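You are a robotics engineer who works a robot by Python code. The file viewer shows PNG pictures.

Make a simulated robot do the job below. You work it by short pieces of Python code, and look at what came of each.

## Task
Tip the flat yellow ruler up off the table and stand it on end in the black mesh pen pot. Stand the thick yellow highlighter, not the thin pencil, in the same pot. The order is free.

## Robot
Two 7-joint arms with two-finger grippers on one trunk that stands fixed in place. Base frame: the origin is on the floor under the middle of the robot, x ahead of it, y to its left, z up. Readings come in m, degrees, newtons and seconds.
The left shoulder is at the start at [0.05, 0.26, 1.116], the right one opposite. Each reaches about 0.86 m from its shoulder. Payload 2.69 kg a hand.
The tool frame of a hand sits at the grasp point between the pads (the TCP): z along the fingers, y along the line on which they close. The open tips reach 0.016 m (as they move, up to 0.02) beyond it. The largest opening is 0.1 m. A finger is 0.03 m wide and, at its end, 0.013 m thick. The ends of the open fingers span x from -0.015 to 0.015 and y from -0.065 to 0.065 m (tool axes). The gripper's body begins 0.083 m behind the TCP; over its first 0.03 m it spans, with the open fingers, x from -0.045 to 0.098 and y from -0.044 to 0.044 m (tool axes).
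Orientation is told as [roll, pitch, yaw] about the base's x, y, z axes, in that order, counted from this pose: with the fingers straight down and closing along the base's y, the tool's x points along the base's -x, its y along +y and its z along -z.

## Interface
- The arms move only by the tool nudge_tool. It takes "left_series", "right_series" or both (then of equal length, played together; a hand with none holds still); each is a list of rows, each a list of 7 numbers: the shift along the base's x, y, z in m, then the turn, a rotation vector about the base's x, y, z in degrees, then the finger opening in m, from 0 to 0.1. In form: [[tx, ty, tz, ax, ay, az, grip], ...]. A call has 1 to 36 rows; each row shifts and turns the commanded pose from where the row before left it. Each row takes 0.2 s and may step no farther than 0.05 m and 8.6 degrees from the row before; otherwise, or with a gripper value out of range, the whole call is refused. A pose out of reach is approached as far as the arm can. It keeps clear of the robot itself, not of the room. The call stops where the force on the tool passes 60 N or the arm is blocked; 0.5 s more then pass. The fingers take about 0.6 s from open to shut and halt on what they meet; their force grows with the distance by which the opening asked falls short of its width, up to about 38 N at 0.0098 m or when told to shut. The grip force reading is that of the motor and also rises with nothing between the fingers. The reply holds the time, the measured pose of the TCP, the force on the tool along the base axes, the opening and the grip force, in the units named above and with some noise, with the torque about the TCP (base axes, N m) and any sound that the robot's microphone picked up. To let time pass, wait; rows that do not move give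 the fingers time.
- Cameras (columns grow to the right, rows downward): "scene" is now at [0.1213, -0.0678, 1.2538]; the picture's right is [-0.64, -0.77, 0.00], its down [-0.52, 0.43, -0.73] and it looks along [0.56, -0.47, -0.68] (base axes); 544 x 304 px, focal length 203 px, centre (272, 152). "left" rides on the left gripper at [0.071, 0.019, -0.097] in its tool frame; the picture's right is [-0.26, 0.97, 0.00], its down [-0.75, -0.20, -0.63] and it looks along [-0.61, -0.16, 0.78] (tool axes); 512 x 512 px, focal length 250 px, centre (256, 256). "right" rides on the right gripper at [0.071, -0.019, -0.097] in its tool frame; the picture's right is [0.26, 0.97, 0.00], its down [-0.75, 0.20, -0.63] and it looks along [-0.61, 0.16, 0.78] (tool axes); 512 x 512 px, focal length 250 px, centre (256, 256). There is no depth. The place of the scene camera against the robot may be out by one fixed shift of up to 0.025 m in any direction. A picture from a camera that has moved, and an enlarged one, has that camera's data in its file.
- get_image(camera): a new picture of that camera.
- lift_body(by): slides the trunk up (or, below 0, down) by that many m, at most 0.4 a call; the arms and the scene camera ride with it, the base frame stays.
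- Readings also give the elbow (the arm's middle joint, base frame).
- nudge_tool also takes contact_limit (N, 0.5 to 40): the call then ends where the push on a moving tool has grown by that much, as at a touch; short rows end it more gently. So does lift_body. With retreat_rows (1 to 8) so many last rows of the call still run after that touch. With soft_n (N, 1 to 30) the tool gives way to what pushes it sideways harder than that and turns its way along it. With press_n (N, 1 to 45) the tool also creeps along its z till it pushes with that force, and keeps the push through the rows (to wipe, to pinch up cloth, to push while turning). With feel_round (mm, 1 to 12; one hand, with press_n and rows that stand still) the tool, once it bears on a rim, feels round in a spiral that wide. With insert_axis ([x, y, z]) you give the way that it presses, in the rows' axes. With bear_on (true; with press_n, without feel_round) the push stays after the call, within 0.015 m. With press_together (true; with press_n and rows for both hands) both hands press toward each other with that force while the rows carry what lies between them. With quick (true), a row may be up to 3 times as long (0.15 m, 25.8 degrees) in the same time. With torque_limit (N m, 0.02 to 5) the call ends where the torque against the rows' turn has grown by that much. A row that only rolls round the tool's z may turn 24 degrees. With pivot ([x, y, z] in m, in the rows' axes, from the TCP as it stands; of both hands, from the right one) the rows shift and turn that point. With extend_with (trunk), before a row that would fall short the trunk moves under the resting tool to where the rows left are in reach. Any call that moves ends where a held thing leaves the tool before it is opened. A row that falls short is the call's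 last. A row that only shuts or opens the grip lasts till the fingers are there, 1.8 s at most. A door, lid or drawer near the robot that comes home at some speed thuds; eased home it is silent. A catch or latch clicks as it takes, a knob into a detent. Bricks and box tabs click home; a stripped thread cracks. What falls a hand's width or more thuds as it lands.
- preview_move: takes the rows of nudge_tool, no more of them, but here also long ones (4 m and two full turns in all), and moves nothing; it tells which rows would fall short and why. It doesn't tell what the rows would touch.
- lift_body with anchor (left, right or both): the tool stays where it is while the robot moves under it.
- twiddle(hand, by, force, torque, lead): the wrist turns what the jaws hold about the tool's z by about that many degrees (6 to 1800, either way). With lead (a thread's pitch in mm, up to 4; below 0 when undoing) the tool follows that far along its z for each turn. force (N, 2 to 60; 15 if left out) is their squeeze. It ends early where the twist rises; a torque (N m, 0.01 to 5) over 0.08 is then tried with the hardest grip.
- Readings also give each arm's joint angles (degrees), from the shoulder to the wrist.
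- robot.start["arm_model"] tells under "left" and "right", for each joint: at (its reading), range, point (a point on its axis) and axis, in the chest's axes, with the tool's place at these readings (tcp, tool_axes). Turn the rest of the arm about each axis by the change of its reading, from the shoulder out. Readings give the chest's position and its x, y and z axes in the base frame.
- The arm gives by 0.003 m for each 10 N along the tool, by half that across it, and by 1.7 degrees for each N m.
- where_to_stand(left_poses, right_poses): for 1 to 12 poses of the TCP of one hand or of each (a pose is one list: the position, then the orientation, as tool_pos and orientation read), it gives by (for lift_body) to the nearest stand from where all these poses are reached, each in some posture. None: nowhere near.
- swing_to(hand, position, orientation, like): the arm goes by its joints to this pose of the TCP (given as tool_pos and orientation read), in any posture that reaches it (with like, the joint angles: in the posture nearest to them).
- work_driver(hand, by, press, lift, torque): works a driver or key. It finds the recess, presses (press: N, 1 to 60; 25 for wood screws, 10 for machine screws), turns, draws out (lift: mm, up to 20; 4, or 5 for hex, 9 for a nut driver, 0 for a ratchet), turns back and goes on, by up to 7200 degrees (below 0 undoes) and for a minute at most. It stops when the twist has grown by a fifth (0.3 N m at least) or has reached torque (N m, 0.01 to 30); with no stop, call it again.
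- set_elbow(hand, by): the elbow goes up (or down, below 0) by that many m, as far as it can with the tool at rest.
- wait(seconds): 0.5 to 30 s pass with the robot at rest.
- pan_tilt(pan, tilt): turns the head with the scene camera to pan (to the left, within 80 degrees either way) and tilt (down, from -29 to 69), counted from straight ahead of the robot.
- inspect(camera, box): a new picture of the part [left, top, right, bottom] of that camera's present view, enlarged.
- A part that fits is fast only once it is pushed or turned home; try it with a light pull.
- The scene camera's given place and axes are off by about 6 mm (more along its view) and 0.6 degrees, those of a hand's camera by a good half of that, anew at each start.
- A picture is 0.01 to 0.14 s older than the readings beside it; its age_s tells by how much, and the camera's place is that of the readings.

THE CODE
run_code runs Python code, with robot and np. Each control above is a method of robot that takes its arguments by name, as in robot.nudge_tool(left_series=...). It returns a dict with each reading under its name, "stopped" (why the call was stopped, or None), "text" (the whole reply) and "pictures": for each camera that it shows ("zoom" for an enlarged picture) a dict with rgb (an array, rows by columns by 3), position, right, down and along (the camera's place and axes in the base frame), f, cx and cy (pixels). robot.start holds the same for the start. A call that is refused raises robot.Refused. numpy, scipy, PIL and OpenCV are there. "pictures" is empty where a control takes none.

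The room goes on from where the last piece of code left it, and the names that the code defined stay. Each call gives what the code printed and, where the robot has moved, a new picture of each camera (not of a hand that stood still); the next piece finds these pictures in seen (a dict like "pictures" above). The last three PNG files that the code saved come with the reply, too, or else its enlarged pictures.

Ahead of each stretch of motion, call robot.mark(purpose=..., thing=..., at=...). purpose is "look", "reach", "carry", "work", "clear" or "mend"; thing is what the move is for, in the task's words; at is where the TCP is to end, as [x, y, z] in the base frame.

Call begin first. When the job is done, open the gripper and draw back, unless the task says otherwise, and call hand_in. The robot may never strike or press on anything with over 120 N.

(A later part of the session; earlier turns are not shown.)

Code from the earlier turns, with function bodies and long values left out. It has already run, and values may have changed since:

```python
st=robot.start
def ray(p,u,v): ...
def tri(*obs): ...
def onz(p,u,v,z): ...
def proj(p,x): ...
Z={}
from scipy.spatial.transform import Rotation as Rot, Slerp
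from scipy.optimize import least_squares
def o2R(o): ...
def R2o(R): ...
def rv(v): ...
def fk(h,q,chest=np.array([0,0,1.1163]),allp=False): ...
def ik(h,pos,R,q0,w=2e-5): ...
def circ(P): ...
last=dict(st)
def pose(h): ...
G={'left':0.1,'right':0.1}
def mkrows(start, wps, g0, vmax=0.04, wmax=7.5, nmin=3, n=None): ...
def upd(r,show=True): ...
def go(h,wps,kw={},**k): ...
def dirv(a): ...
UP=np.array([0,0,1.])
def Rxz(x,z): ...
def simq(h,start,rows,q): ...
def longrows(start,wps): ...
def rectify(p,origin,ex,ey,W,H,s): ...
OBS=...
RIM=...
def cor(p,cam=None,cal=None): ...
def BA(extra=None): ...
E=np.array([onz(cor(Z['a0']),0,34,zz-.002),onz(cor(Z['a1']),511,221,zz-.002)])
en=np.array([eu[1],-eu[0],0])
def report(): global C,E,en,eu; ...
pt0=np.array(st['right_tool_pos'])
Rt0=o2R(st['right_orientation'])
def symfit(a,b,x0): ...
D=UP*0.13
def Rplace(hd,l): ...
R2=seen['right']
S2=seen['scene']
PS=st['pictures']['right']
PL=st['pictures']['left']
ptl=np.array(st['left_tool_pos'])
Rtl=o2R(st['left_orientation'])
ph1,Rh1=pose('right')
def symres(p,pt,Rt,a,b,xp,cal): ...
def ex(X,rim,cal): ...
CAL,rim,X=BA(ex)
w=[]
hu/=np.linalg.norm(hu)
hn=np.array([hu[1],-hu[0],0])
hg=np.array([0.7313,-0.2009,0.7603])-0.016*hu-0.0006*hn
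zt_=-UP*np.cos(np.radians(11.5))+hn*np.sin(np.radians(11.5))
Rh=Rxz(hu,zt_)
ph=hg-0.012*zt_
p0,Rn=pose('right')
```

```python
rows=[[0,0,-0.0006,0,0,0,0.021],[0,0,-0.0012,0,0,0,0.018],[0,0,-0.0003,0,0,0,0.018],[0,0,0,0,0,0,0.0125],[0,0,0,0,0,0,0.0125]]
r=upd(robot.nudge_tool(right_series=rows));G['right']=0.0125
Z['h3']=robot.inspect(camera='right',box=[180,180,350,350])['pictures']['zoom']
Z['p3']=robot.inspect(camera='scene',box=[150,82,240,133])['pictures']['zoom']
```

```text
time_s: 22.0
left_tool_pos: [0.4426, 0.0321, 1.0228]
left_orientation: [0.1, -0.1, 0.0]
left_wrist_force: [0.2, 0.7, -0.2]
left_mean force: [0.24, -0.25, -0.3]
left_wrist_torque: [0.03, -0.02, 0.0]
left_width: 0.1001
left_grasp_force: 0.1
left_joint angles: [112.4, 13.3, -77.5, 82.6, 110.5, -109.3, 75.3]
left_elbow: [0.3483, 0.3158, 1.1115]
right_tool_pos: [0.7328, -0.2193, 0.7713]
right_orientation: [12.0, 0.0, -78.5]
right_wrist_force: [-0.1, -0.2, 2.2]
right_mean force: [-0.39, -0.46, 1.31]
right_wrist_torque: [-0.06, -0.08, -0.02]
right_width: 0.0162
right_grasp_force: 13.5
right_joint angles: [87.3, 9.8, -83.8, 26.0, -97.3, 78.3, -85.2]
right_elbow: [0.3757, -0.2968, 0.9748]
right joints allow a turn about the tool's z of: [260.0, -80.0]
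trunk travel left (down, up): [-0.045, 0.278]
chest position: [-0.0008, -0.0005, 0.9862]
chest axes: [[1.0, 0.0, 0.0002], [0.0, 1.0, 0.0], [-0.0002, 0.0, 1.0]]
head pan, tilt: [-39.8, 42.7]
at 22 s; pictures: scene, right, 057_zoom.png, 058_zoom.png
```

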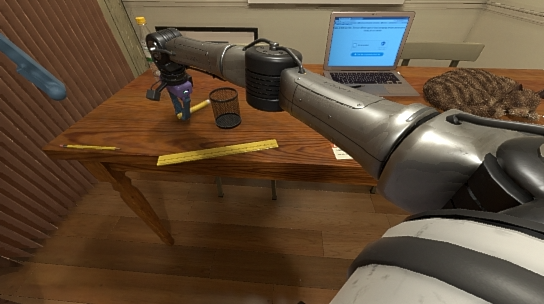

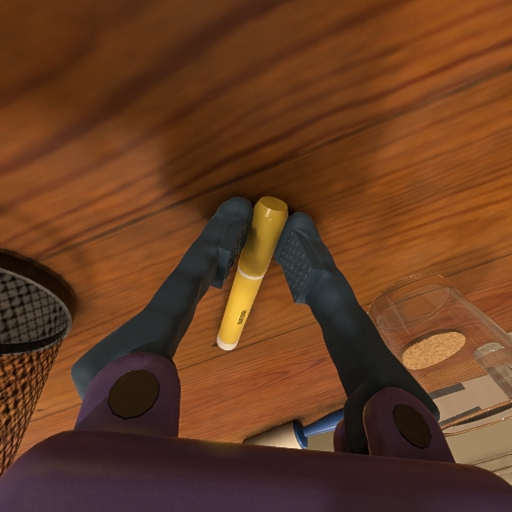

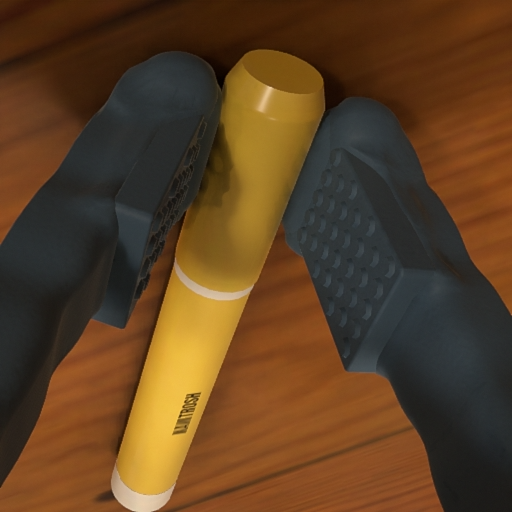

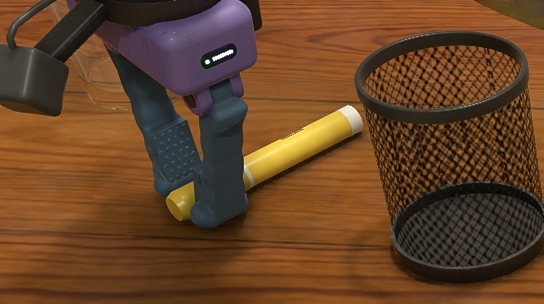

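```python
pot=np.array([rim[0],rim[1],0]);hd=30;Rp=Rplace(hd,14);foot_t=np.array([-0.107,0,0.012])
p0,Rn=pose('right')
pab=pot-0.003*dirv(hd)+UP*0.88-Rp@foot_t
sl=Slerp([0,1],Rot.from_matrix([Rn,Rp]))
wps=[(p0+[-0.004,0,0.04],sl(0.03).as_matrix(),0.0125),([0.69,-0.255,0.965],sl(0.55).as_matrix(),0.0125),(pab,Rp,0.0125)]
rows=mkrows((p0,Rn),wps,0.0125,vmax=0.03,wmax=7)
p,R=p0,Rn
for r_,o in zip(rows,simq('right',(p0+D,Rn),rows,last['right_joint angles'])):
    p=p+r_[:3];R=rv(r_[3:6])@R;f=p+R@foot_t;print(p,f,round(np.linalg.norm((f-pot)[:2]),3),np.round(o[1]),o[3]-D)
t=robot.preview_move(right_series=rows+[[0,0,-0.125,0,0,0,0.0125]])['text'];print(t)
if 'every row' in t:
    robot.mark(purpose='carry',thing='thick yellow highlighter',at=(pab-UP*0.123).tolist())
    r=upd(robot.nudge_tool(right_series=rows))
    Z['h4']=robot.inspect(camera='right',box=[110,180,370,440])['pictures']['zoom']
    Z['p4']=robot.inspect(camera='scene',box=[140,30,320,131])['pictures']['zoom']
```

```text
[ 0.7319 -0.2193  0.7818] [ 0.755  -0.3237  0.7691] 0.142 [ 88.  11. -83.  28. -97.  79. -84.] [ 0.3776 -0.3037  0.9775]
[ 0.7298 -0.2193  0.8035] [ 0.7514 -0.3237  0.7887] 0.138 [ 90.  13. -83.  31. -96.  80. -82.] [ 0.3761 -0.3142  0.9866]
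[ 0.7263 -0.2198  0.8291] [ 0.743  -0.3239  0.807 ] 0.13 [ 91.  17. -81.  37. -95.  81. -77.] [ 0.3713 -0.3373  0.9937]
[ 0.7222 -0.2222  0.8554] [ 0.7331 -0.3247  0.8239] 0.12 [ 91.  21. -78.  44. -93.  80. -71.] [ 0.3643 -0.3619  0.9984]
[ 0.7177 -0.2263  0.8814] [ 0.7231 -0.3258  0.8407] 0.11 [ 92.  25. -76.  49. -91.  79. -65.] [ 0.356  -0.3841  1.0017]
[ 0.7127 -0.2315  0.9059] [ 0.7131 -0.327   0.8562] 0.1 [ 92.  29. -73.  54. -90.  77. -60.] [ 0.3468 -0.4047  1.0033]
[ 0.7072 -0.2375  0.9279] [ 0.7031 -0.3279  0.8695] 0.091 [ 92.  33. -71.  58. -88.  75. -55.] [ 0.3365 -0.4241  1.0029]
[ 0.7012 -0.244   0.9461] [ 0.6933 -0.3281  0.8793] 0.081 [ 91.  37. -69.  63. -87.  73. -49.] [ 0.3253 -0.4426  1.    ]
[ 0.6948 -0.2506  0.9594] [ 0.6837 -0.3274  0.8847] 0.071 [ 90.  41. -67.  68. -86.  69. -44.] [ 0.3127 -0.4605  0.9945]
[ 0.6878 -0.2569  0.9667] [ 0.6742 -0.3256  0.8849] 0.062 [ 88.  44. -66.  73. -86.  65. -38.] [ 0.2987 -0.4779  0.9864]
[ 0.6797 -0.2636  0.9721] [ 0.6644 -0.3234  0.8838] 0.052 [ 86.  48. -64.  79. -86.  60. -33.] [ 0.2828 -0.4945  0.9782]
[ 0.6705 -0.2711  0.9768] [ 0.6542 -0.3214  0.883 ] 0.041 [ 83.  52. -63.  84. -87.  54. -27.] [ 0.2654 -0.5103  0.9708]
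[ 0.6602 -0.2793  0.9808] [ 0.6437 -0.3194  0.8823] 0.031 [ 81.  56. -62.  89. -88.  48. -20.] [ 0.2465 -0.525   0.9647]
[ 0.6491 -0.288   0.9839] [ 0.6331 -0.3177  0.8816] 0.02 [ 78.  60. -61.  94. -90.  42. -13.] [ 0.2263 -0.5384  0.9601]
[ 0.6371 -0.2972  0.9859] [ 0.6225 -0.3162  0.881 ] 0.009 [ 76.  65. -61.  99. -93.  36.  -5.] [ 0.2053 -0.5504  0.9572]
[ 0.6278 -0.3044  0.9866] [ 0.6146 -0.3153  0.8803] 0.002 [ 74.  68. -60. 103. -97.  31.   3.] [ 0.1894 -0.5582  0.9559]
[ 0.6234 -0.3078  0.9867] [ 0.611  -0.3149  0.88  ] 0.003 [  73.   69.  -60.  104. -100.   29.    7.] [ 0.1819 -0.5616  0.9555]
every row is in reach
time_s: 23.7
left_tool_pos: [0.4425, 0.0319, 1.023]
left_orientation: [0.1, -0.1, 0.0]
left_wrist_force: [0.2, 1.0, 0.4]
left_wrist_torque: [0.02, 0.01, -0.01]
left_width: 0.1001
left_grasp_force: 0.1
left_joint angles: [112.3, 13.3, -77.5, 82.6, 110.5, -109.3, 75.3]
left_elbow: [0.3483, 0.3158, 1.1115]
right_tool_pos: [0.7077, -0.2354, 0.9211]
right_orientation: [21.2, 25.4, -94.7]
right_wrist_force: [0.5, -0.3, 0.4]
right_wrist_torque: [0.04, -0.01, -0.03]
right_width: 0.0123
right_grasp_force: 0.1
right_joint angles: [92.1, 31.9, -72.0, 57.2, -88.7, 76.2, -55.9]
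right_elbow: [0.3395, -0.4181, 1.0034]
right joints allow a turn about the tool's z of: [220.0, -110.0]
trunk travel left (down, up): [-0.044, 0.278]
chest position: [-0.0009, -0.0007, 0.9862]
chest axes: [[1.0, 0.0002, 0.0004], [-0.0002, 1.0, 0.0004], [-0.0004, -0.0004, 1.0]]
head pan, tilt: [-39.8, 42.7]
stopped in row 7 (right hand): the held thing left the tool; the commanded pose is now the measured one
at 24 s; pictures: scene, right, 062_zoom.png, 063_zoom.png
```

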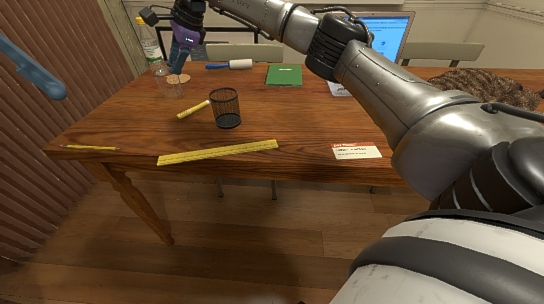

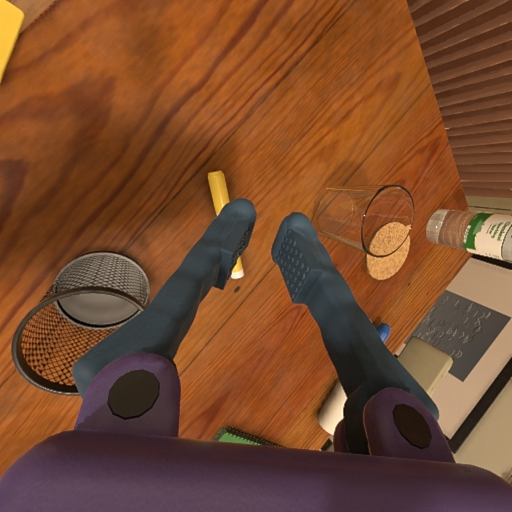

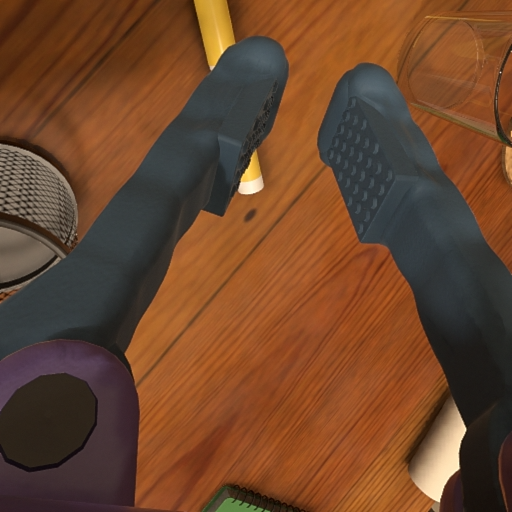

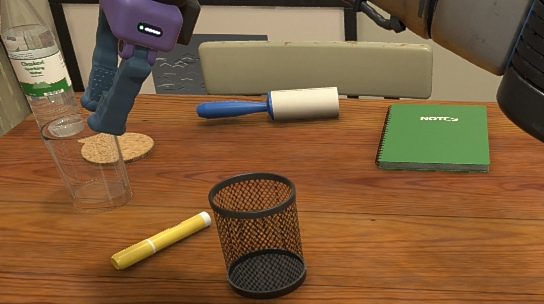

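```python
Z['h4']['cam']='right';Z['p4']['cam']='scene';Z['h3']['cam']='right';R3=seen['right'];R3['cam']='right'
for p,u,v in [(Z['p4'],114,263),(R3,215,173),(Z['p4'],152,245),(Z['p4'],208,217),(Z['h4'],251,188)]: print(onz(cor(p),u,v,0.7603))
print('knot',onz(cor(Z['h4']),250,215,0.7517),X['knot'])
pq_,Rq_=np.array([0.7328,-0.2193,0.7713]),o2R([12,0,-78.5])
def symfit2(p,a,b,x0):
    f=lambda x:np.r_[proj(p,pq_+Rq_@(x*[1,-1,1]))-a,proj(p,pq_+Rq_@x)-b]
    s=least_squares(f,x0);return s.x,s.fun
for a,b in [((150,216),(402,267)),((125,328),(346,371)),((199,115),(336,147))]: print(symfit2(cor(Z['h3']),a,b,[0.01,0.012,-0.01]))
```

```text
[ 0.7324 -0.1963  0.7603]
[ 0.7305 -0.2008  0.7603]
[ 0.7401 -0.2423  0.7603]
[ 0.7556 -0.3189  0.7603]
[ 0.7546 -0.3193  0.7603]
knot [ 0.7571 -0.3419  0.7517] [ 0.7567 -0.3396  0.752 ]
(array([ 0.0105,  0.0172, -0.0231]), array([ 0.2636, -1.2378, -0.2787,  1.3087]))
(array([-0.0097,  0.0167, -0.0244]), array([-0.1409,  0.7523,  0.148 , -0.7897]))
(array([0.009 , 0.0116, 0.0065]), array([ 0.0516, -0.2178, -0.0532,  0.2245]))
at 24 s; pictures: none, as the robot has not moved
```

```python
TZ=0.7515
def zc(w): return -0.076+np.sqrt(0.0885**2-(0.0335-w/2-0.007)**2)
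def gpose(g,head,lean,tilt,w,c):
    u=dirv(head);n=dirv(head-90)
    R=rv(-lean*u)@Rxz(u,-UP*np.cos(np.radians(tilt))-u*np.sin(np.radians(tilt)))
    low=min((R@[sx*0.008,sy*(w/2+0.007),zc(w)])[2] for sx in (-1,1) for sy in (-1,1))-0.007
    p=np.array(g,float)-R@[0,0,zc(w)];p[2]=TZ+c-low
    return p,R,w
hw=np.array([0.755,-0.319,0.76]);h0=101.2;L=0.097
A=gpose(hw+L*dirv(h0),h0,13,0,0.028,0.0015);print(A[0],A[1][:,2])
sw=[gpose(hw+L*dirv(h0+22*t),h0+22*t,13*(1-t),15*t*t,0.028-0.006*min(1,2*t),0.0015) for t in [.25,.5,.75,1]]
for w in [A]+sw:
    body=[w[0]+w[1]@[x,-0.044,-0.083] for x in np.linspace(-.045,.045,7)]
    print(w[0],np.linalg.norm(w[0]-0.205*w[1][:,2]-[0.049,-0.2605,0.986]),min(np.linalg.norm((b-pot)[:2]) for b in body),body[0][2])
rows1=mkrows(pose('right'),[(A[0]-0.035*A[1][:,2],A[1],0.034),A],0.0125,vmax=0.025)
rows2=mkrows(A[:2],sw,0.028,n=10)
t=robot.preview_move(right_series=rows1+rows2)['text'];print(t,len(rows1))
if 'every row' in t:
    robot.mark(purpose='mend',thing='thick yellow highlighter',at=sw[-1][0].tolist())
    r=upd(robot.nudge_tool(right_series=rows1+[[0,0,0,0,0,0,0.028]]+rows2));G['right']=0.022
    Z['h5']=robot.inspect(camera='right',box=[170,180,360,370])['pictures']['zoom']
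    Z['p5']=robot.inspect(camera='scene',box=[150,82,240,133])['pictures']['zoom']
```

```text
[ 0.7336 -0.2244  0.776 ] [ 0.2207  0.0437 -0.9744]
[ 0.7336 -0.2244  0.776 ] 0.6400193335331609 0.07586366721494552 0.8470139906692528
[ 0.7252 -0.2265  0.7747] 0.642660900488403 0.0747103072296973 0.8497154703382725
[ 0.7169 -0.229   0.7736] 0.642432711602595 0.07409135206866886 0.8538275405525587
[ 0.7086 -0.232   0.7732] 0.6374720765568288 0.07311286276926106 0.8592536843484107
[ 0.7003 -0.2354  0.7728] 0.6263060453575833 0.07134919913704636 0.8646420200637721
every row is in reach 8
time_s: 27.9
left_tool_pos: [0.4428, 0.0321, 1.0227]
left_orientation: [0.1, -0.1, 0.0]
left_wrist_force: [-0.7, -0.6, -0.2]
left_wrist_torque: [-0.05, -0.01, -0.02]
left_width: 0.1001
left_grasp_force: 0.0
left_joint angles: [112.3, 13.3, -77.5, 82.6, 110.5, -109.4, 75.3]
left_elbow: [0.3483, 0.3158, 1.1115]
right_tool_pos: [0.6994, -0.2356, 0.7724]
right_orientation: [0.0, -15.1, -57.0]
right_wrist_force: [-0.1, -0.9, 0.6]
right_wrist_torque: [0.0, -0.02, 0.0]
right_width: 0.0224
right_grasp_force: 0.1
right_joint angles: [89.2, 13.3, -91.9, 39.9, -103.9, 86.4, -95.7]
right_elbow: [0.3786, -0.3144, 0.9812]
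right joints allow a turn about the tool's z of: [270.0, -70.0]
trunk travel left (down, up): [-0.044, 0.278]
chest position: [-0.0006, -0.0005, 0.9862]
chest axes: [[1.0, 0.0, 0.0], [0.0, 1.0, 0.0], [0.0, 0.0, 1.0]]
head pan, tilt: [-39.8, 42.7]
at 28 s; pictures: scene, right, 067_zoom.png, 068_zoom.png
```

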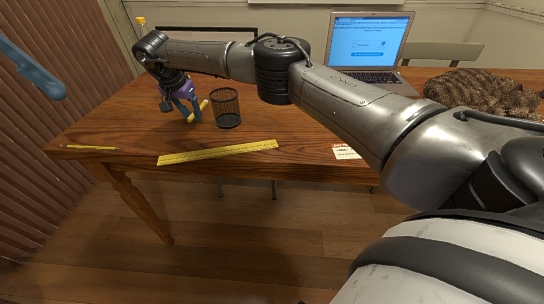

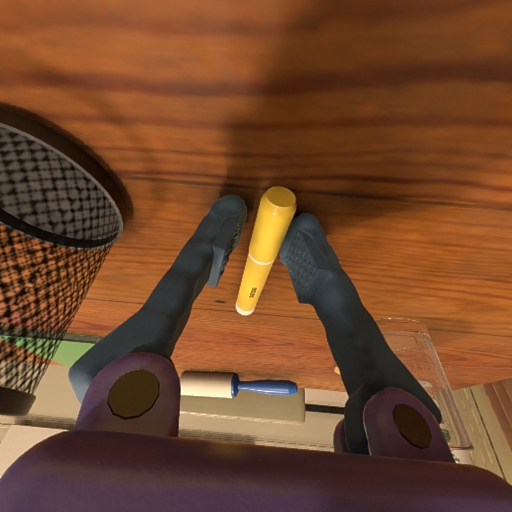

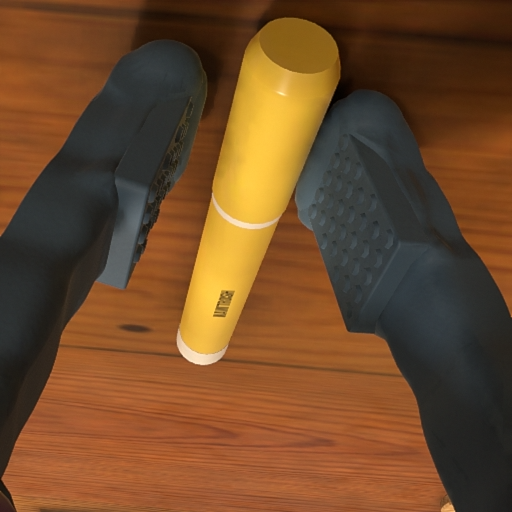

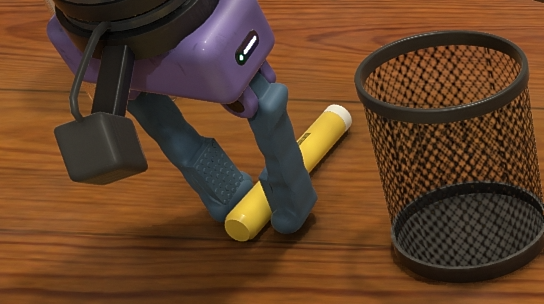

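```python
Z['h5']['cam']='right';p0,Rn=pose('right')
for u,v in [(299,45),(246,203),(202,346)]:
    w=onz(cor(Z['h5']),u,v,0.7603);print(w,Rn.T@(w-p0))
robot.mark(purpose='mend',thing='thick yellow highlighter',at=(p0-UP*0.0015).tolist())
sy=Rn[:,1]*0.0006
r=upd(robot.nudge_tool(right_series=[[sy[0],sy[1],-0.0006,0,0,0,0.022]]*3+[[0,0,-0.0006,0,0,0,0.022]]*4,contact_limit=4),False)
print(r['stopped'],pose('right')[0],r['right_wrist_force'])
r=upd(robot.nudge_tool(right_series=[[0,0,-0.001,0,0,0,0.018],[0,0,0,0,0,0,0.011],[0,0,0,0,0,0,0.011]]));G['right']=0.011
Z['h6']=robot.inspect(camera='right',box=[170,180,360,370])['pictures']['zoom']
Z['p6']=robot.inspect(camera='scene',box=[150,82,240,133])['pictures']['zoom']
```

```text
[ 0.6892 -0.2177  0.7603] [0.023  0.0012 0.0063]
[ 0.7175 -0.2547  0.7603] [-0.0218  0.0048  0.0184]
[ 0.7665 -0.3169  0.7603] [-0.0979  0.012   0.039 ]
None [ 0.7032 -0.2355  0.7706] [0.0, -0.7, 4.6]
time_s: 30.4
left_tool_pos: [0.4425, 0.0322, 1.0229]
left_orientation: [0.1, -0.1, 0.0]
left_wrist_force: [0.1, -0.6, -0.7]
left_mean force: [0.02, -0.11, -0.19]
left_wrist_torque: [0.01, 0.01, -0.02]
left_width: 0.1001
left_grasp_force: 0.0
left_joint angles: [112.3, 13.3, -77.5, 82.6, 110.5, -109.4, 75.3]
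left_elbow: [0.3497, 0.3149, 1.1148]
right_tool_pos: [0.7017, -0.2341, 0.7692]
right_orientation: [0.1, -15.1, -57.0]
right_wrist_force: [-0.1, -0.6, 4.1]
right_mean force: [-0.27, -0.7, 3.32]
right_wrist_torque: [0.02, 0.07, -0.01]
right_width: 0.0169
right_grasp_force: 15.5
right_joint angles: [88.9, 12.6, -92.0, 38.7, -103.9, 86.0, -96.1]
right_elbow: [0.375, -0.3115, 0.9817]
right joints allow a turn about the tool's z of: [270.0, -70.0]
trunk travel left (down, up): [-0.044, 0.278]
chest position: [-0.0009, -0.0004, 0.9862]
chest axes: [[1.0, 0.0, 0.0005], [0.0, 1.0, -0.0001], [-0.0005, 0.0001, 1.0]]
head pan, tilt: [-39.8, 42.7]
at 30 s; pictures: scene, right, 072_zoom.png, 073_zoom.png
```

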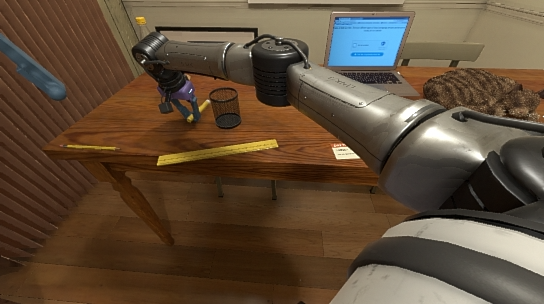

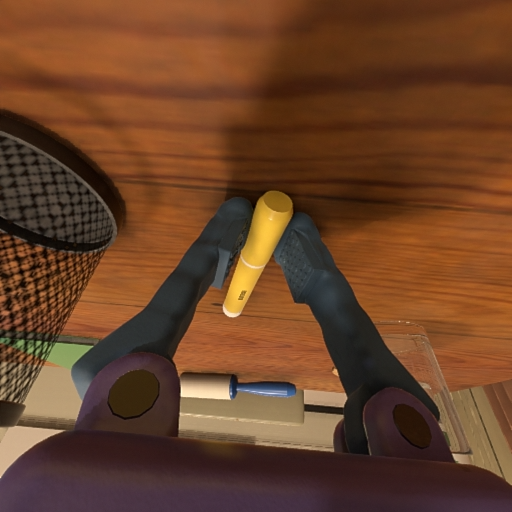

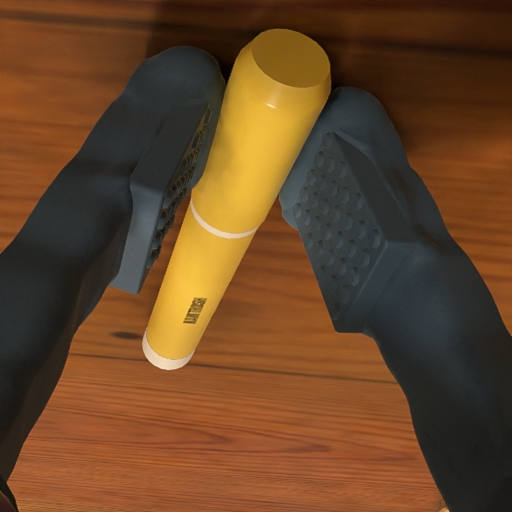

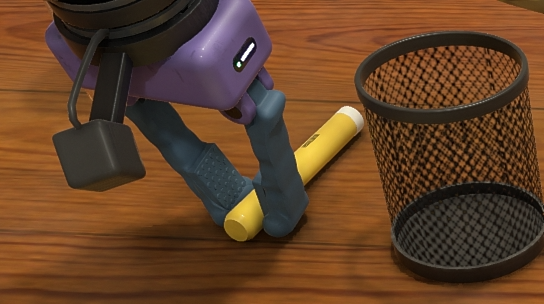

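```python
robot.mark(purpose='carry',thing='thick yellow highlighter',at=[0.62,-0.31,0.865])
r=upd(robot.nudge_tool(right_series=[[0,0,d,0,0,0,0.011] for d in (0.003,0.006,0.008,0.008,0.005)]))
Z['h7']=robot.inspect(camera='right',box=[170,180,360,370])['pictures']['zoom']
Z['p7']=robot.inspect(camera='scene',box=[150,82,240,133])['pictures']['zoom']
```

```text
time_s: 31.8
left_tool_pos: [0.4428, 0.032, 1.0228]
left_orientation: [0.1, -0.1, 0.0]
left_wrist_force: [-0.3, -0.1, -0.2]
left_wrist_torque: [0.0, -0.02, 0.02]
left_width: 0.1001
left_grasp_force: 0.0
left_joint angles: [112.4, 13.3, -77.5, 82.6, 110.5, -109.4, 75.3]
left_elbow: [0.3502, 0.3168, 1.1137]
right_tool_pos: [0.702, -0.2344, 0.7963]
right_orientation: [0.1, -15.1, -57.0]
right_wrist_force: [-1.5, 0.3, -1.5]
right_wrist_torque: [0.0, 0.05, -0.03]
right_width: 0.0169
right_grasp_force: 15.9
right_joint angles: [91.3, 12.7, -91.5, 38.8, -103.2, 88.4, -96.8]
right_elbow: [0.3742, -0.3121, 0.9961]
right joints allow a turn about the tool's z of: [270.0, -70.0]
trunk travel left (down, up): [-0.044, 0.278]
chest position: [-0.0006, -0.0005, 0.9862]
chest axes: [[1.0, 0.0, 0.0], [0.0, 1.0, 0.0], [0.0, 0.0, 1.0]]
head pan, tilt: [-39.8, 42.7]
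at 32 s; pictures: scene, right, 076_zoom.png, 077_zoom.png
```

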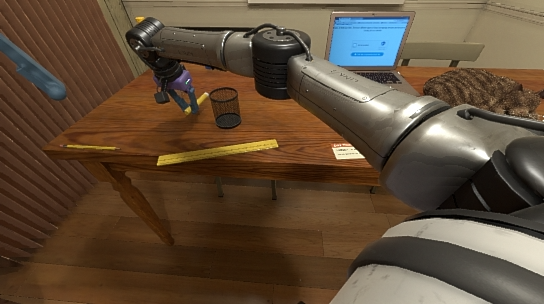

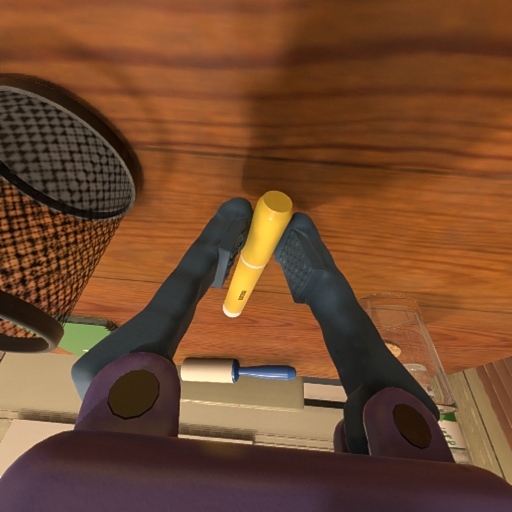

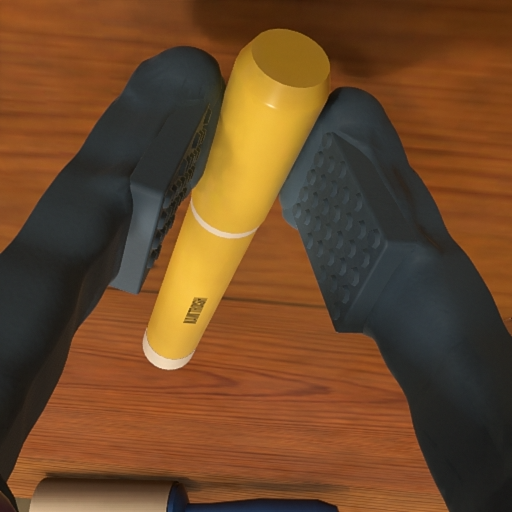

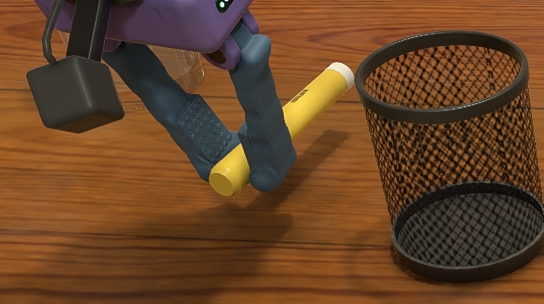

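```python
Z['h6']['cam']='right';pq_,Rq_=np.array([0.7017,-0.2341,0.7692]),o2R([0.1,-15.1,-57.0])
cap_t=Rq_.T@(onz(cor(Z['h6']),289,58,0.7603)-pq_);foot_t=Rq_.T@(onz(cor(Z['h6']),167,351,0.7603)-pq_);print(cap_t,foot_t)
ax_t=(foot_t-cap_t)/np.linalg.norm(foot_t-cap_t);foot_t=cap_t+0.124*ax_t;print(foot_t)
hd=30;Rp=Rplace(hd,15+13)
p0,Rn=pose('right')
pab=pot-0.005*dirv(hd)+UP*0.878-Rp@foot_t
sl=Slerp([0,1],Rot.from_matrix([Rn,Rp]))
wps=[([0.695,-0.24,0.87],sl(0.2).as_matrix(),0.011),([0.675,-0.262,0.955],sl(0.6).as_matrix(),0.011),(pab,Rp,0.011)]
rows=mkrows((p0,Rn),wps,0.011,vmax=0.025,wmax=6.5)
p,R=p0,Rn
for r_,o in zip(rows,simq('right',(p0+D,Rn),rows,last['right_joint angles'])):
    p=p+r_[:3];R=rv(r_[3:6])@R;f=p+R@foot_t;print(p,f,round(np.linalg.norm((f-pot)[:2]),3),np.round(o[1]),o[3]-D)
t=robot.preview_move(right_series=rows+[[0,0,-0.125,0,0,0,0.011]])['text'];print(t)
if 'every row' in t:
    robot.mark(purpose='carry',thing='thick yellow highlighter',at=(pab-UP*0.121).tolist())
    r=upd(robot.nudge_tool(right_series=rows))
    Z['h8']=robot.inspect(camera='right',box=[90,180,350,440])['pictures']['zoom']
    Z['p8']=robot.inspect(camera='scene',box=[140,30,320,131])['pictures']['zoom']
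    Z['l8']=robot.inspect(camera='left',box=[0,230,170,400])['pictures']['zoom']
```

```text
[ 0.0226 -0.0025  0.0031] [-0.0991 -0.0007  0.036 ]
[-0.0971 -0.0007  0.0354]
[ 0.7014 -0.2348  0.8044] [ 0.7548 -0.3226  0.7934] 0.141 [  92.   13.  -91.   39. -102.   89.  -95.] [ 0.3755 -0.3171  0.9962]
[ 0.7001 -0.2357  0.8213] [ 0.7487 -0.3256  0.8057] 0.136 [  93.   15.  -89.   41. -101.   89.  -92.] [ 0.3733 -0.3271  1.0029]
[ 0.6982 -0.2372  0.8424] [ 0.7404 -0.329   0.8206] 0.128 [ 94.  17. -86.  43. -99.  90. -88.] [ 0.3698 -0.3402  1.0104]
[ 0.6962 -0.239   0.8612] [ 0.732  -0.3316  0.8328] 0.12 [ 95.  20. -84.  45. -97.  90. -84.] [ 0.3657 -0.3535  1.0158]
[ 0.694  -0.2409  0.877 ] [ 0.7236 -0.3335  0.8418] 0.112 [ 95.  22. -82.  47. -95.  89. -79.] [ 0.361  -0.3673  1.0189]
[ 0.6918 -0.2432  0.8919] [ 0.7153 -0.3347  0.8499] 0.104 [ 96.  25. -80.  50. -93.  89. -74.] [ 0.3557 -0.3811  1.0206]
[ 0.6895 -0.2457  0.9061] [ 0.7071 -0.3351  0.8573] 0.096 [ 96.  27. -78.  53. -92.  87. -69.] [ 0.3498 -0.3948  1.0212]
[ 0.6871 -0.2485  0.9193] [ 0.6992 -0.3349  0.8638] 0.088 [ 96.  30. -76.  56. -91.  86. -64.] [ 0.3434 -0.4085  1.0207]
[ 0.6844 -0.2516  0.9312] [ 0.6914 -0.3341  0.8692] 0.08 [ 95.  33. -74.  59. -89.  84. -59.] [ 0.3362 -0.4223  1.0188]
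[ 0.6815 -0.255   0.9414] [ 0.6837 -0.3326  0.8732] 0.073 [ 95.  36. -73.  62. -88.  82. -53.] [ 0.3282 -0.4362  1.0157]
[ 0.6781 -0.2587  0.9498] [ 0.6761 -0.3307  0.8757] 0.065 [ 94.  38. -71.  66. -88.  79. -48.] [ 0.3193 -0.4501  1.0114]
[ 0.6743 -0.2628  0.956 ] [ 0.6687 -0.3284  0.8763] 0.057 [ 93.  41. -70.  70. -87.  76. -42.] [ 0.3093 -0.4641  1.0058]
[ 0.6695 -0.2674  0.9612] [ 0.6608 -0.326   0.8765] 0.049 [ 91.  45. -68.  74. -87.  73. -36.] [ 0.2981 -0.4781  0.9998]
[ 0.6637 -0.2728  0.9662] [ 0.6526 -0.3238  0.877 ] 0.04 [ 90.  48. -67.  78. -87.  69. -30.] [ 0.2854 -0.492   0.9941]
[ 0.657  -0.2789  0.9707] [ 0.6441 -0.3217  0.8775] 0.032 [ 89.  51. -66.  82. -87.  65. -24.] [ 0.2715 -0.5054  0.9886]
[ 0.6494 -0.2856  0.9745] [ 0.6355 -0.3199  0.878 ] 0.023 [ 87.  55. -65.  87. -88.  61. -18.] [ 0.2563 -0.5183  0.9836]
[ 0.6411 -0.2928  0.9776] [ 0.6269 -0.3183  0.8784] 0.014 [ 85.  58. -65.  91. -90.  56. -11.] [ 0.2401 -0.5304  0.9793]
[ 0.6323 -0.3005  0.9796] [ 0.6184 -0.317   0.8785] 0.006 [ 84.  62. -64.  96. -92.  52.  -4.] [ 0.2229 -0.5416  0.9758]
[ 0.6254 -0.3065  0.9803] [ 0.6121 -0.3162  0.8782] 0.003 [ 82.  64. -64.  99. -94.  49.   2.] [ 0.2095 -0.5493  0.9736]
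[ 0.622  -0.3093  0.9804] [ 0.6093 -0.3159  0.878 ] 0.005 [ 82.  65. -64. 100. -95.  47.   5.] [ 0.2032 -0.5527  0.9728]
every row is in reach
time_s: 36.3
left_tool_pos: [0.4429, 0.0321, 1.0227]
left_orientation: [0.1, -0.1, 0.0]
left_wrist_force: [-0.3, 0.1, 0.0]
left_wrist_torque: [0.01, 0.0, -0.02]
left_width: 0.1001
left_grasp_force: 0.2
left_joint angles: [112.3, 13.3, -77.4, 82.6, 110.5, -109.4, 75.3]
left_elbow: [0.349, 0.3162, 1.1137]
right_tool_pos: [0.6219, -0.3083, 0.9826]
right_orientation: [-0.5, 62.0, -150.1]
right_wrist_force: [0.5, -0.4, 0.0]
right_wrist_torque: [-0.02, 0.0, 0.0]
right_width: 0.0169
right_grasp_force: 16.1
right_joint angles: [81.0, 65.2, -62.6, 100.1, -94.6, 47.7, 4.7]
right_elbow: [0.2049, -0.5519, 0.9711]
right joints allow a turn about the tool's z of: [160.0, -170.0]
trunk travel left (down, up): [-0.044, 0.278]
chest position: [-0.0005, -0.0005, 0.9862]
chest axes: [[1.0, -0.0001, -0.0001], [0.0001, 1.0, 0.0], [0.0001, 0.0, 1.0]]
head pan, tilt: [-39.8, 42.7]
at 36 s; pictures: scene, right, 081_zoom.png, 082_zoom.png, 083_zoom.png
```

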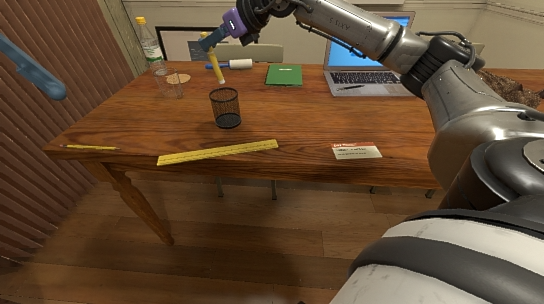

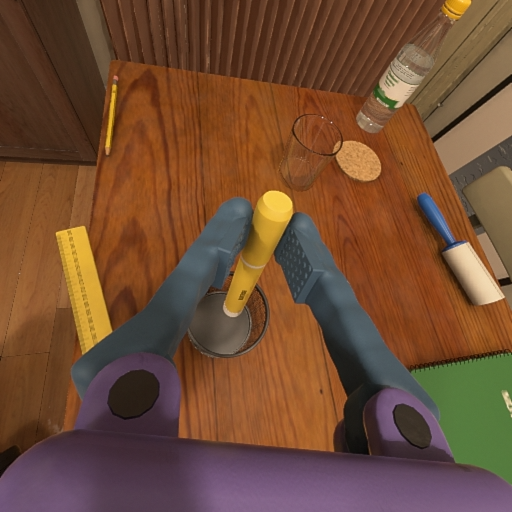

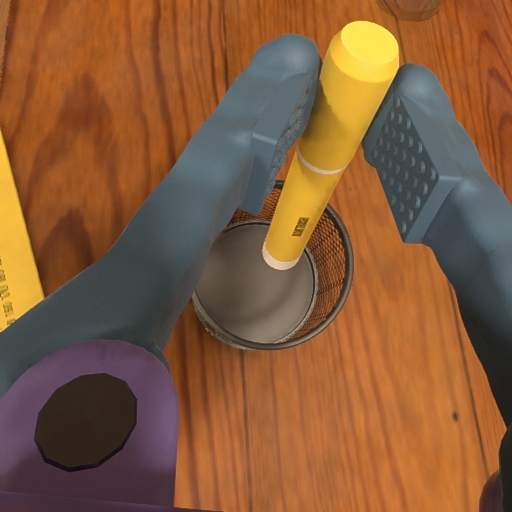

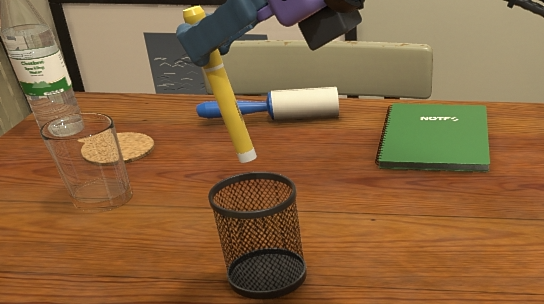

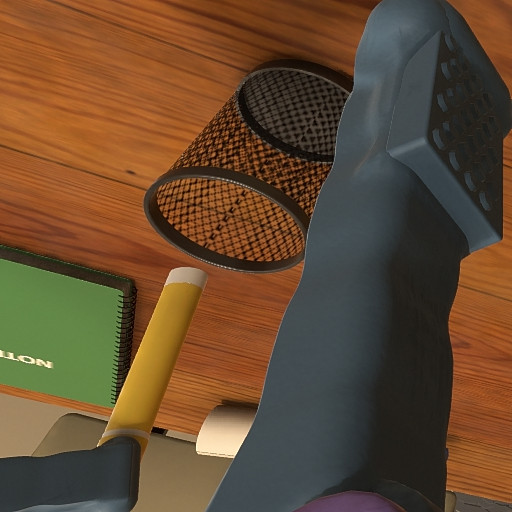

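```python
Z['h8']['cam']='right';Z['p8']['cam']='scene';Z['l8']['cam']='left';R4=seen['right'];R4['cam']='right'
p0,Rn=pose('right')
print('foot',p0+Rn@foot_t,tri((cor(Z['h8']),281,254),(cor(Z['p8']),248,160),(cor(Z['l8']),189,273)))
for zr_ in (0.846,0.849,0.852):
    print(zr_,circ(np.array([onz(cor(Z['h8']),u,v,zr_) for u,v in [(279,183),(330,211),(351,262),(335,313),(300,340),(262,347),(220,332),(195,300)]])),
      circ(np.array([onz(cor(Z['l8']),u,v,zr_) for u,v in [(147,203),(165,180),(210,176),(260,192),(295,219),(300,262),(255,271),(200,257),(165,233)]])))
for u,v in [(313,50),(361,26),(298,25)]:
    o,d=ray(cor(Z['p8']),u,v);o=Rn.T@(o-p0);d=Rn.T@d;w=o+d*(-0.012-o[1])/d[1];print(w,p0+Rn@w-UP*0.125)
print([onz(cor(R4),u,v,0.7537) for u,v in [(55.5,232),(85,225.5)]])
```

```text
foot [ 0.609  -0.3146  0.8802] (array([ 0.6118, -0.3144,  0.8811]), [0.0017033725345151187, 0.0013677247071334022, 0.0009444294356861617])
0.846 (array([ 0.6133, -0.314 ]), np.float64(0.04000277101166399)) (array([ 0.6184, -0.3178]), np.float64(0.03999421056531435))
0.849 (array([ 0.6127, -0.314 ]), np.float64(0.039512438145165016)) (array([ 0.6158, -0.3137]), np.float64(0.03955292005138824))
0.852 (array([ 0.6121, -0.314 ]), np.float64(0.039022105278670886)) (array([ 0.6131, -0.3096]), np.float64(0.03911162953746514))
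[-0.0428 -0.012  -0.0821] [ 0.5359 -0.3447  0.8585]
[-0.0444 -0.012  -0.1264] [ 0.5016 -0.3649  0.8777]
[-0.0237 -0.012  -0.0805] [ 0.545  -0.3395  0.8745]
[array([ 0.5666, -0.0766,  0.7537]), array([ 0.5961, -0.0929,  0.7537])]
at 36 s; pictures: none, as the robot has not moved
```

```python
robot.mark(purpose='carry',thing='thick yellow highlighter',at=[0.621,-0.309,0.859])
r=go('right',[([0.6205,-0.3095,0.870],Rn,0.011)],vmax=0.025)
r=upd(robot.nudge_tool(right_series=[[0,0,-0.0015,0,0,0,0.011]]*11,contact_limit=2.5))
Z['h9']=robot.inspect(camera='right',box=[90,140,410,460])['pictures']['zoom']
Z['p9']=robot.inspect(camera='scene',box=[170,70,280,132])['pictures']['zoom']
```

```text
time_s: 38.0
left_tool_pos: [0.4429, 0.0321, 1.0227]
left_orientation: [0.1, -0.1, 0.0]
left_wrist_force: [-0.6, -0.3, -0.1]
left_wrist_torque: [0.02, 0.01, 0.02]
left_width: 0.1001
left_grasp_force: 0.1
left_joint angles: [112.3, 13.3, -77.4, 82.6, 110.5, -109.4, 75.3]
left_elbow: [0.349, 0.3162, 1.1137]
right_tool_pos: [0.622, -0.3098, 0.8691]
right_orientation: [-0.3, 61.9, -150.0]
right_wrist_force: [-0.1, -1.1, -0.7]
right_wrist_torque: [-0.03, -0.02, -0.01]
right_width: 0.0169
right_grasp_force: 15.2
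right_joint angles: [68.1, 67.4, -66.2, 102.2, -101.2, 33.1, 4.4]
right_elbow: [0.1876, -0.5583, 0.9417]
right joints allow a turn about the tool's z of: [170.0, -180.0]
trunk travel left (down, up): [-0.044, 0.278]
chest position: [-0.0005, -0.0005, 0.9862]
chest axes: [[1.0, 0.0, -0.0001], [0.0, 1.0, 0.0], [0.0001, 0.0, 1.0]]
head pan, tilt: [-39.8, 42.7]
time_s: 40.6
left_tool_pos: [0.4427, 0.0321, 1.0227]
left_orientation: [0.1, -0.1, 0.0]
left_wrist_force: [0.9, 0.0, 0.2]
left_wrist_torque: [-0.02, 0.02, 0.01]
left_width: 0.1001
left_grasp_force: 0.1
left_joint angles: [112.3, 13.3, -77.4, 82.6, 110.5, -109.4, 75.3]
left_elbow: [0.349, 0.3162, 1.1137]
right_tool_pos: [0.6193, -0.3104, 0.8577]
right_orientation: [-0.2, 62.0, -149.9]
right_wrist_force: [-0.8, 0.5, 0.9]
right_wrist_torque: [0.0, -0.02, 0.02]
right_width: 0.0169
right_grasp_force: 16.0
right_joint angles: [66.7, 67.4, -66.5, 102.1, -101.9, 31.7, 4.3]
right_elbow: [0.1838, -0.5576, 0.9362]
right joints allow a turn about the tool's z of: [170.0, -180.0]
trunk travel left (down, up): [-0.045, 0.278]
chest position: [-0.0006, -0.0005, 0.9862]
chest axes: [[1.0, 0.0, 0.0001], [0.0, 1.0, 0.0], [-0.0001, 0.0, 1.0]]
head pan, tilt: [-39.8, 42.7]
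stopped in row 11 (right hand): the force on the tool changed by as much as was asked; the commanded pose now lies on the row's line, as far along as the tool got
at 41 s; pictures: scene, right, 087_zoom.png, 088_zoom.png
```

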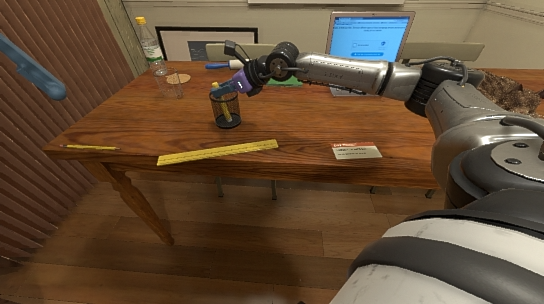

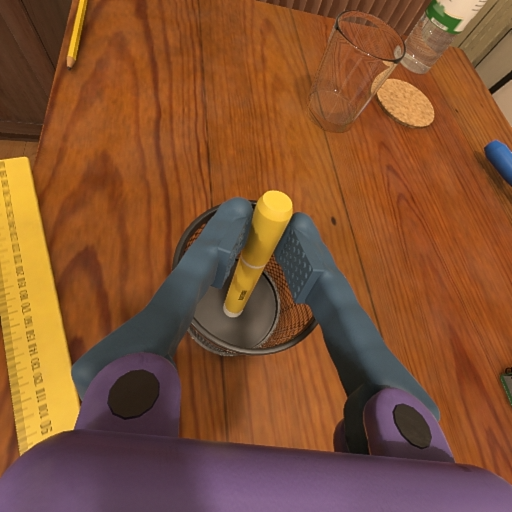

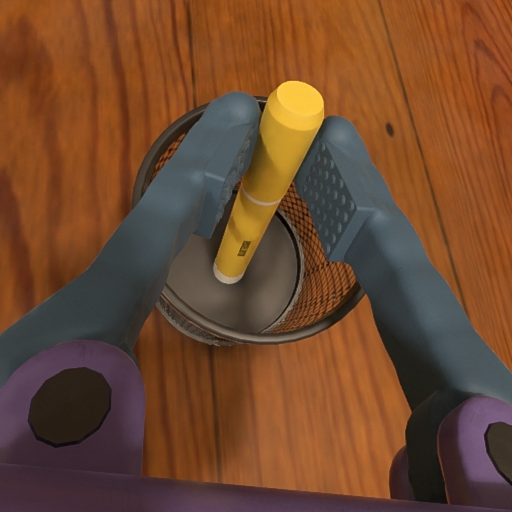

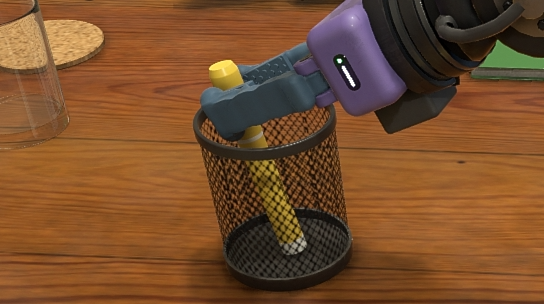

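```python
p0,Rn=pose('right')
Rpark=Rplace(52,32);ppark=np.array([0.51,-0.46,0.96])
RL=Rxz(dirv(50),dirv(-40));pg=np.array([0.5635,-0.0952,0.7535])
pl0,Rl0=pose('left');sl=Slerp([0,1],Rot.from_matrix([Rl0,RL]))
rowsL=mkrows((pl0,Rl0),[(pg-0.055*dirv(-40),RL,0.03)],0.1)
rowsR=mkrows((p0,Rn),[(p0-0.03*Rn[:,2]+UP*0.02,Rn,0.025),(p0-0.06*Rn[:,2]+UP*0.04,Rn,0.025),(ppark,Rpark,0.04)],0.025,vmax=0.022)
print(len(rowsL),len(rowsR))
rowsR=rowsR+[[0,0,0,0,0,0,0.04]]*(len(rowsL)-len(rowsR))
body=np.array([[x,y,z] for x in(-.05,.11) for y in(-.05,.05) for z in(-.08,-.2)]+[[x,y,.02] for x in(-.015,.015) for y in(-.065,.065)])
p,R=pl0,Rl0
for r_,o in zip(rowsL,simq('left',(pl0+D,Rl0),rowsL,last['left_joint angles'])):
    p=p+r_[:3];R=rv(r_[3:6])@R;B=p+body@R.T;print(p,round(((B-E[0])@en).max(),3),np.round(o[1]),o[3]-D)
t=robot.preview_move(left_series=rowsL+[list(0.06*dirv(-40))+[0,0,0,0.03]],right_series=rowsR+[[0,0,0,0,0,0,0.04]])['text'];print(t)
if 'every row' in t:
    robot.mark(purpose='clear',thing='thick yellow highlighter',at=ppark.tolist())
    r=upd(robot.nudge_tool(right_series=[[0,0,0,0,0,0,0.018],[0,0,0,0,0,0,0.025],[0,0,0,0,0,0,0.025]]+rowsR[:4]),False);print(r['stopped'])
    if not r['stopped']:
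        robot.mark(purpose='reach',thing='flat yellow ruler',at=pg.tolist())
        r=upd(robot.nudge_tool(left_series=rowsL,right_series=rowsR[4:]+[[0,0,0,0,0,0,0.04]]*4));G.update(left=0.03,right=0.04)
    Z['p10']=robot.inspect(camera='scene',box=[100,80,280,181])['pictures']['zoom']
    Z['l10']=robot.inspect(camera='left',box=[120,120,380,380])['pictures']['zoom']
```

```text
22 13
[0.4441 0.0305 1.018 ] -0.127 [ 112.   13.  -78.   84.  109. -109.   74.] [0.3495 0.316  1.1145]
[0.447  0.0271 1.008 ] -0.125 [ 112.   13.  -79.   86.  106. -108.   72.] [0.35   0.3141 1.1141]
[0.4509 0.0225 0.9947] -0.124 [ 112.   12.  -81.   90.  101. -106.   69.] [0.3508 0.3121 1.1132]
[0.4548 0.018  0.9814] -0.123 [ 112.   12.  -82.   93.   96. -104.   66.] [0.3515 0.3104 1.1121]
[0.4587 0.0134 0.9681] -0.123 [ 112.   12.  -84.   97.   91. -101.   64.] [0.3523 0.3089 1.1107]
[0.4626 0.0089 0.9547] -0.125 [112.  12. -87. 100.  86. -99.  62.] [0.3532 0.3074 1.1091]
[0.4665 0.0043 0.9414] -0.123 [112.  11. -89. 104.  80. -97.  60.] [0.3542 0.3059 1.1073]
[ 0.4704 -0.0002  0.9281] -0.12 [111.  11. -92. 107.  74. -94.  59.] [0.3553 0.3042 1.1051]
[ 0.4742 -0.0048  0.9148] -0.116 [111.  11. -95. 110.  68. -92.  58.] [0.3565 0.3022 1.1026]
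[ 0.4781 -0.0093  0.9014] -0.113 [111.  10. -98. 113.  61. -90.  57.] [0.3579 0.2998 1.0997]
[ 0.482  -0.0139  0.8881] -0.109 [ 110.   10. -102.  115.   54.  -88.   57.] [0.3595 0.2969 1.0963]
[ 0.4859 -0.0184  0.8748] -0.106 [ 110.    9. -106.  117.   46.  -86.   57.] [0.3613 0.2936 1.0922]
[ 0.4898 -0.023   0.8614] -0.102 [ 109.    8. -111.  118.   38.  -84.   57.] [0.3633 0.2899 1.0873]
[ 0.4937 -0.0275  0.8481] -0.094 [ 108.    8. -115.  119.   30.  -82.   57.] [0.3655 0.2858 1.0816]
[ 0.4976 -0.0321  0.8348] -0.087 [ 107.    7. -120.  119.   21.  -81.   57.] [0.3677 0.2813 1.075 ]
[ 0.5015 -0.0366  0.8215] -0.08 [ 106.    6. -125.  118.   13.  -80.   57.] [0.3699 0.2766 1.0677]
[ 0.5054 -0.0412  0.8081] -0.074 [ 105.    5. -129.  116.    4.  -79.   57.] [0.3721 0.2716 1.0598]
[ 0.5093 -0.0457  0.7948] -0.069 [ 104.    4. -134.  114.   -4.  -77.   58.] [0.374  0.2663 1.0513]
[ 0.5132 -0.0503  0.7815] -0.064 [ 102.    2. -138.  111.  -13.  -76.   58.] [0.3758 0.2605 1.0424]
[ 0.5171 -0.0548  0.7682] -0.061 [ 101.    1. -142.  108.  -20.  -75.   59.] [0.3772 0.2541 1.033 ]
[ 0.52   -0.0583  0.7582] -0.058 [ 100.    0. -145.  105.  -26.  -75.   60.] [0.378  0.249  1.0256]
[ 0.5214 -0.0598  0.7535] -0.057 [  99.   -0. -146.  103.  -29.  -75.   60.] [0.3784 0.2465 1.022 ]
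every row is in reach
None
time_s: 47.2
left_tool_pos: [0.5234, -0.0598, 0.7545]
left_orientation: [89.8, 0.3, -129.9]
left_wrist_force: [-0.3, -0.4, 0.4]
left_wrist_torque: [-0.01, 0.0, 0.01]
left_width: 0.0313
left_grasp_force: 0.1
left_joint angles: [91.5, 9.6, -135.0, 103.7, -34.4, -67.3, 48.0]
left_elbow: [0.3777, 0.3004, 0.9782]
right_tool_pos: [0.5113, -0.4599, 0.9604]
right_orientation: [0.2, 58.0, -128.3]
right_wrist_force: [0.5, 0.3, 1.2]
right_wrist_torque: [-0.01, 0.02, 0.0]
right_width: 0.0399
right_grasp_force: 0.1
right_joint angles: [69.6, 85.1, -53.3, 88.2, -48.1, 67.6, -52.2]
right_elbow: [0.094, -0.585, 0.9812]
left joints allow a turn about the tool's z of: [230.0, -260.0]
right joints allow a turn about the tool's z of: [220.0, -120.0]
trunk travel left (down, up): [-0.045, 0.278]
chest position: [0.0006, -0.0003, 0.9835]
chest axes: [[1.0, 0.0, 0.0001], [0.0, 1.0, -0.0001], [-0.0001, 0.0001, 1.0]]
head pan, tilt: [-39.8, 42.7]
at 47 s; pictures: scene, right, left, 093_zoom.png, 094_zoom.png
```

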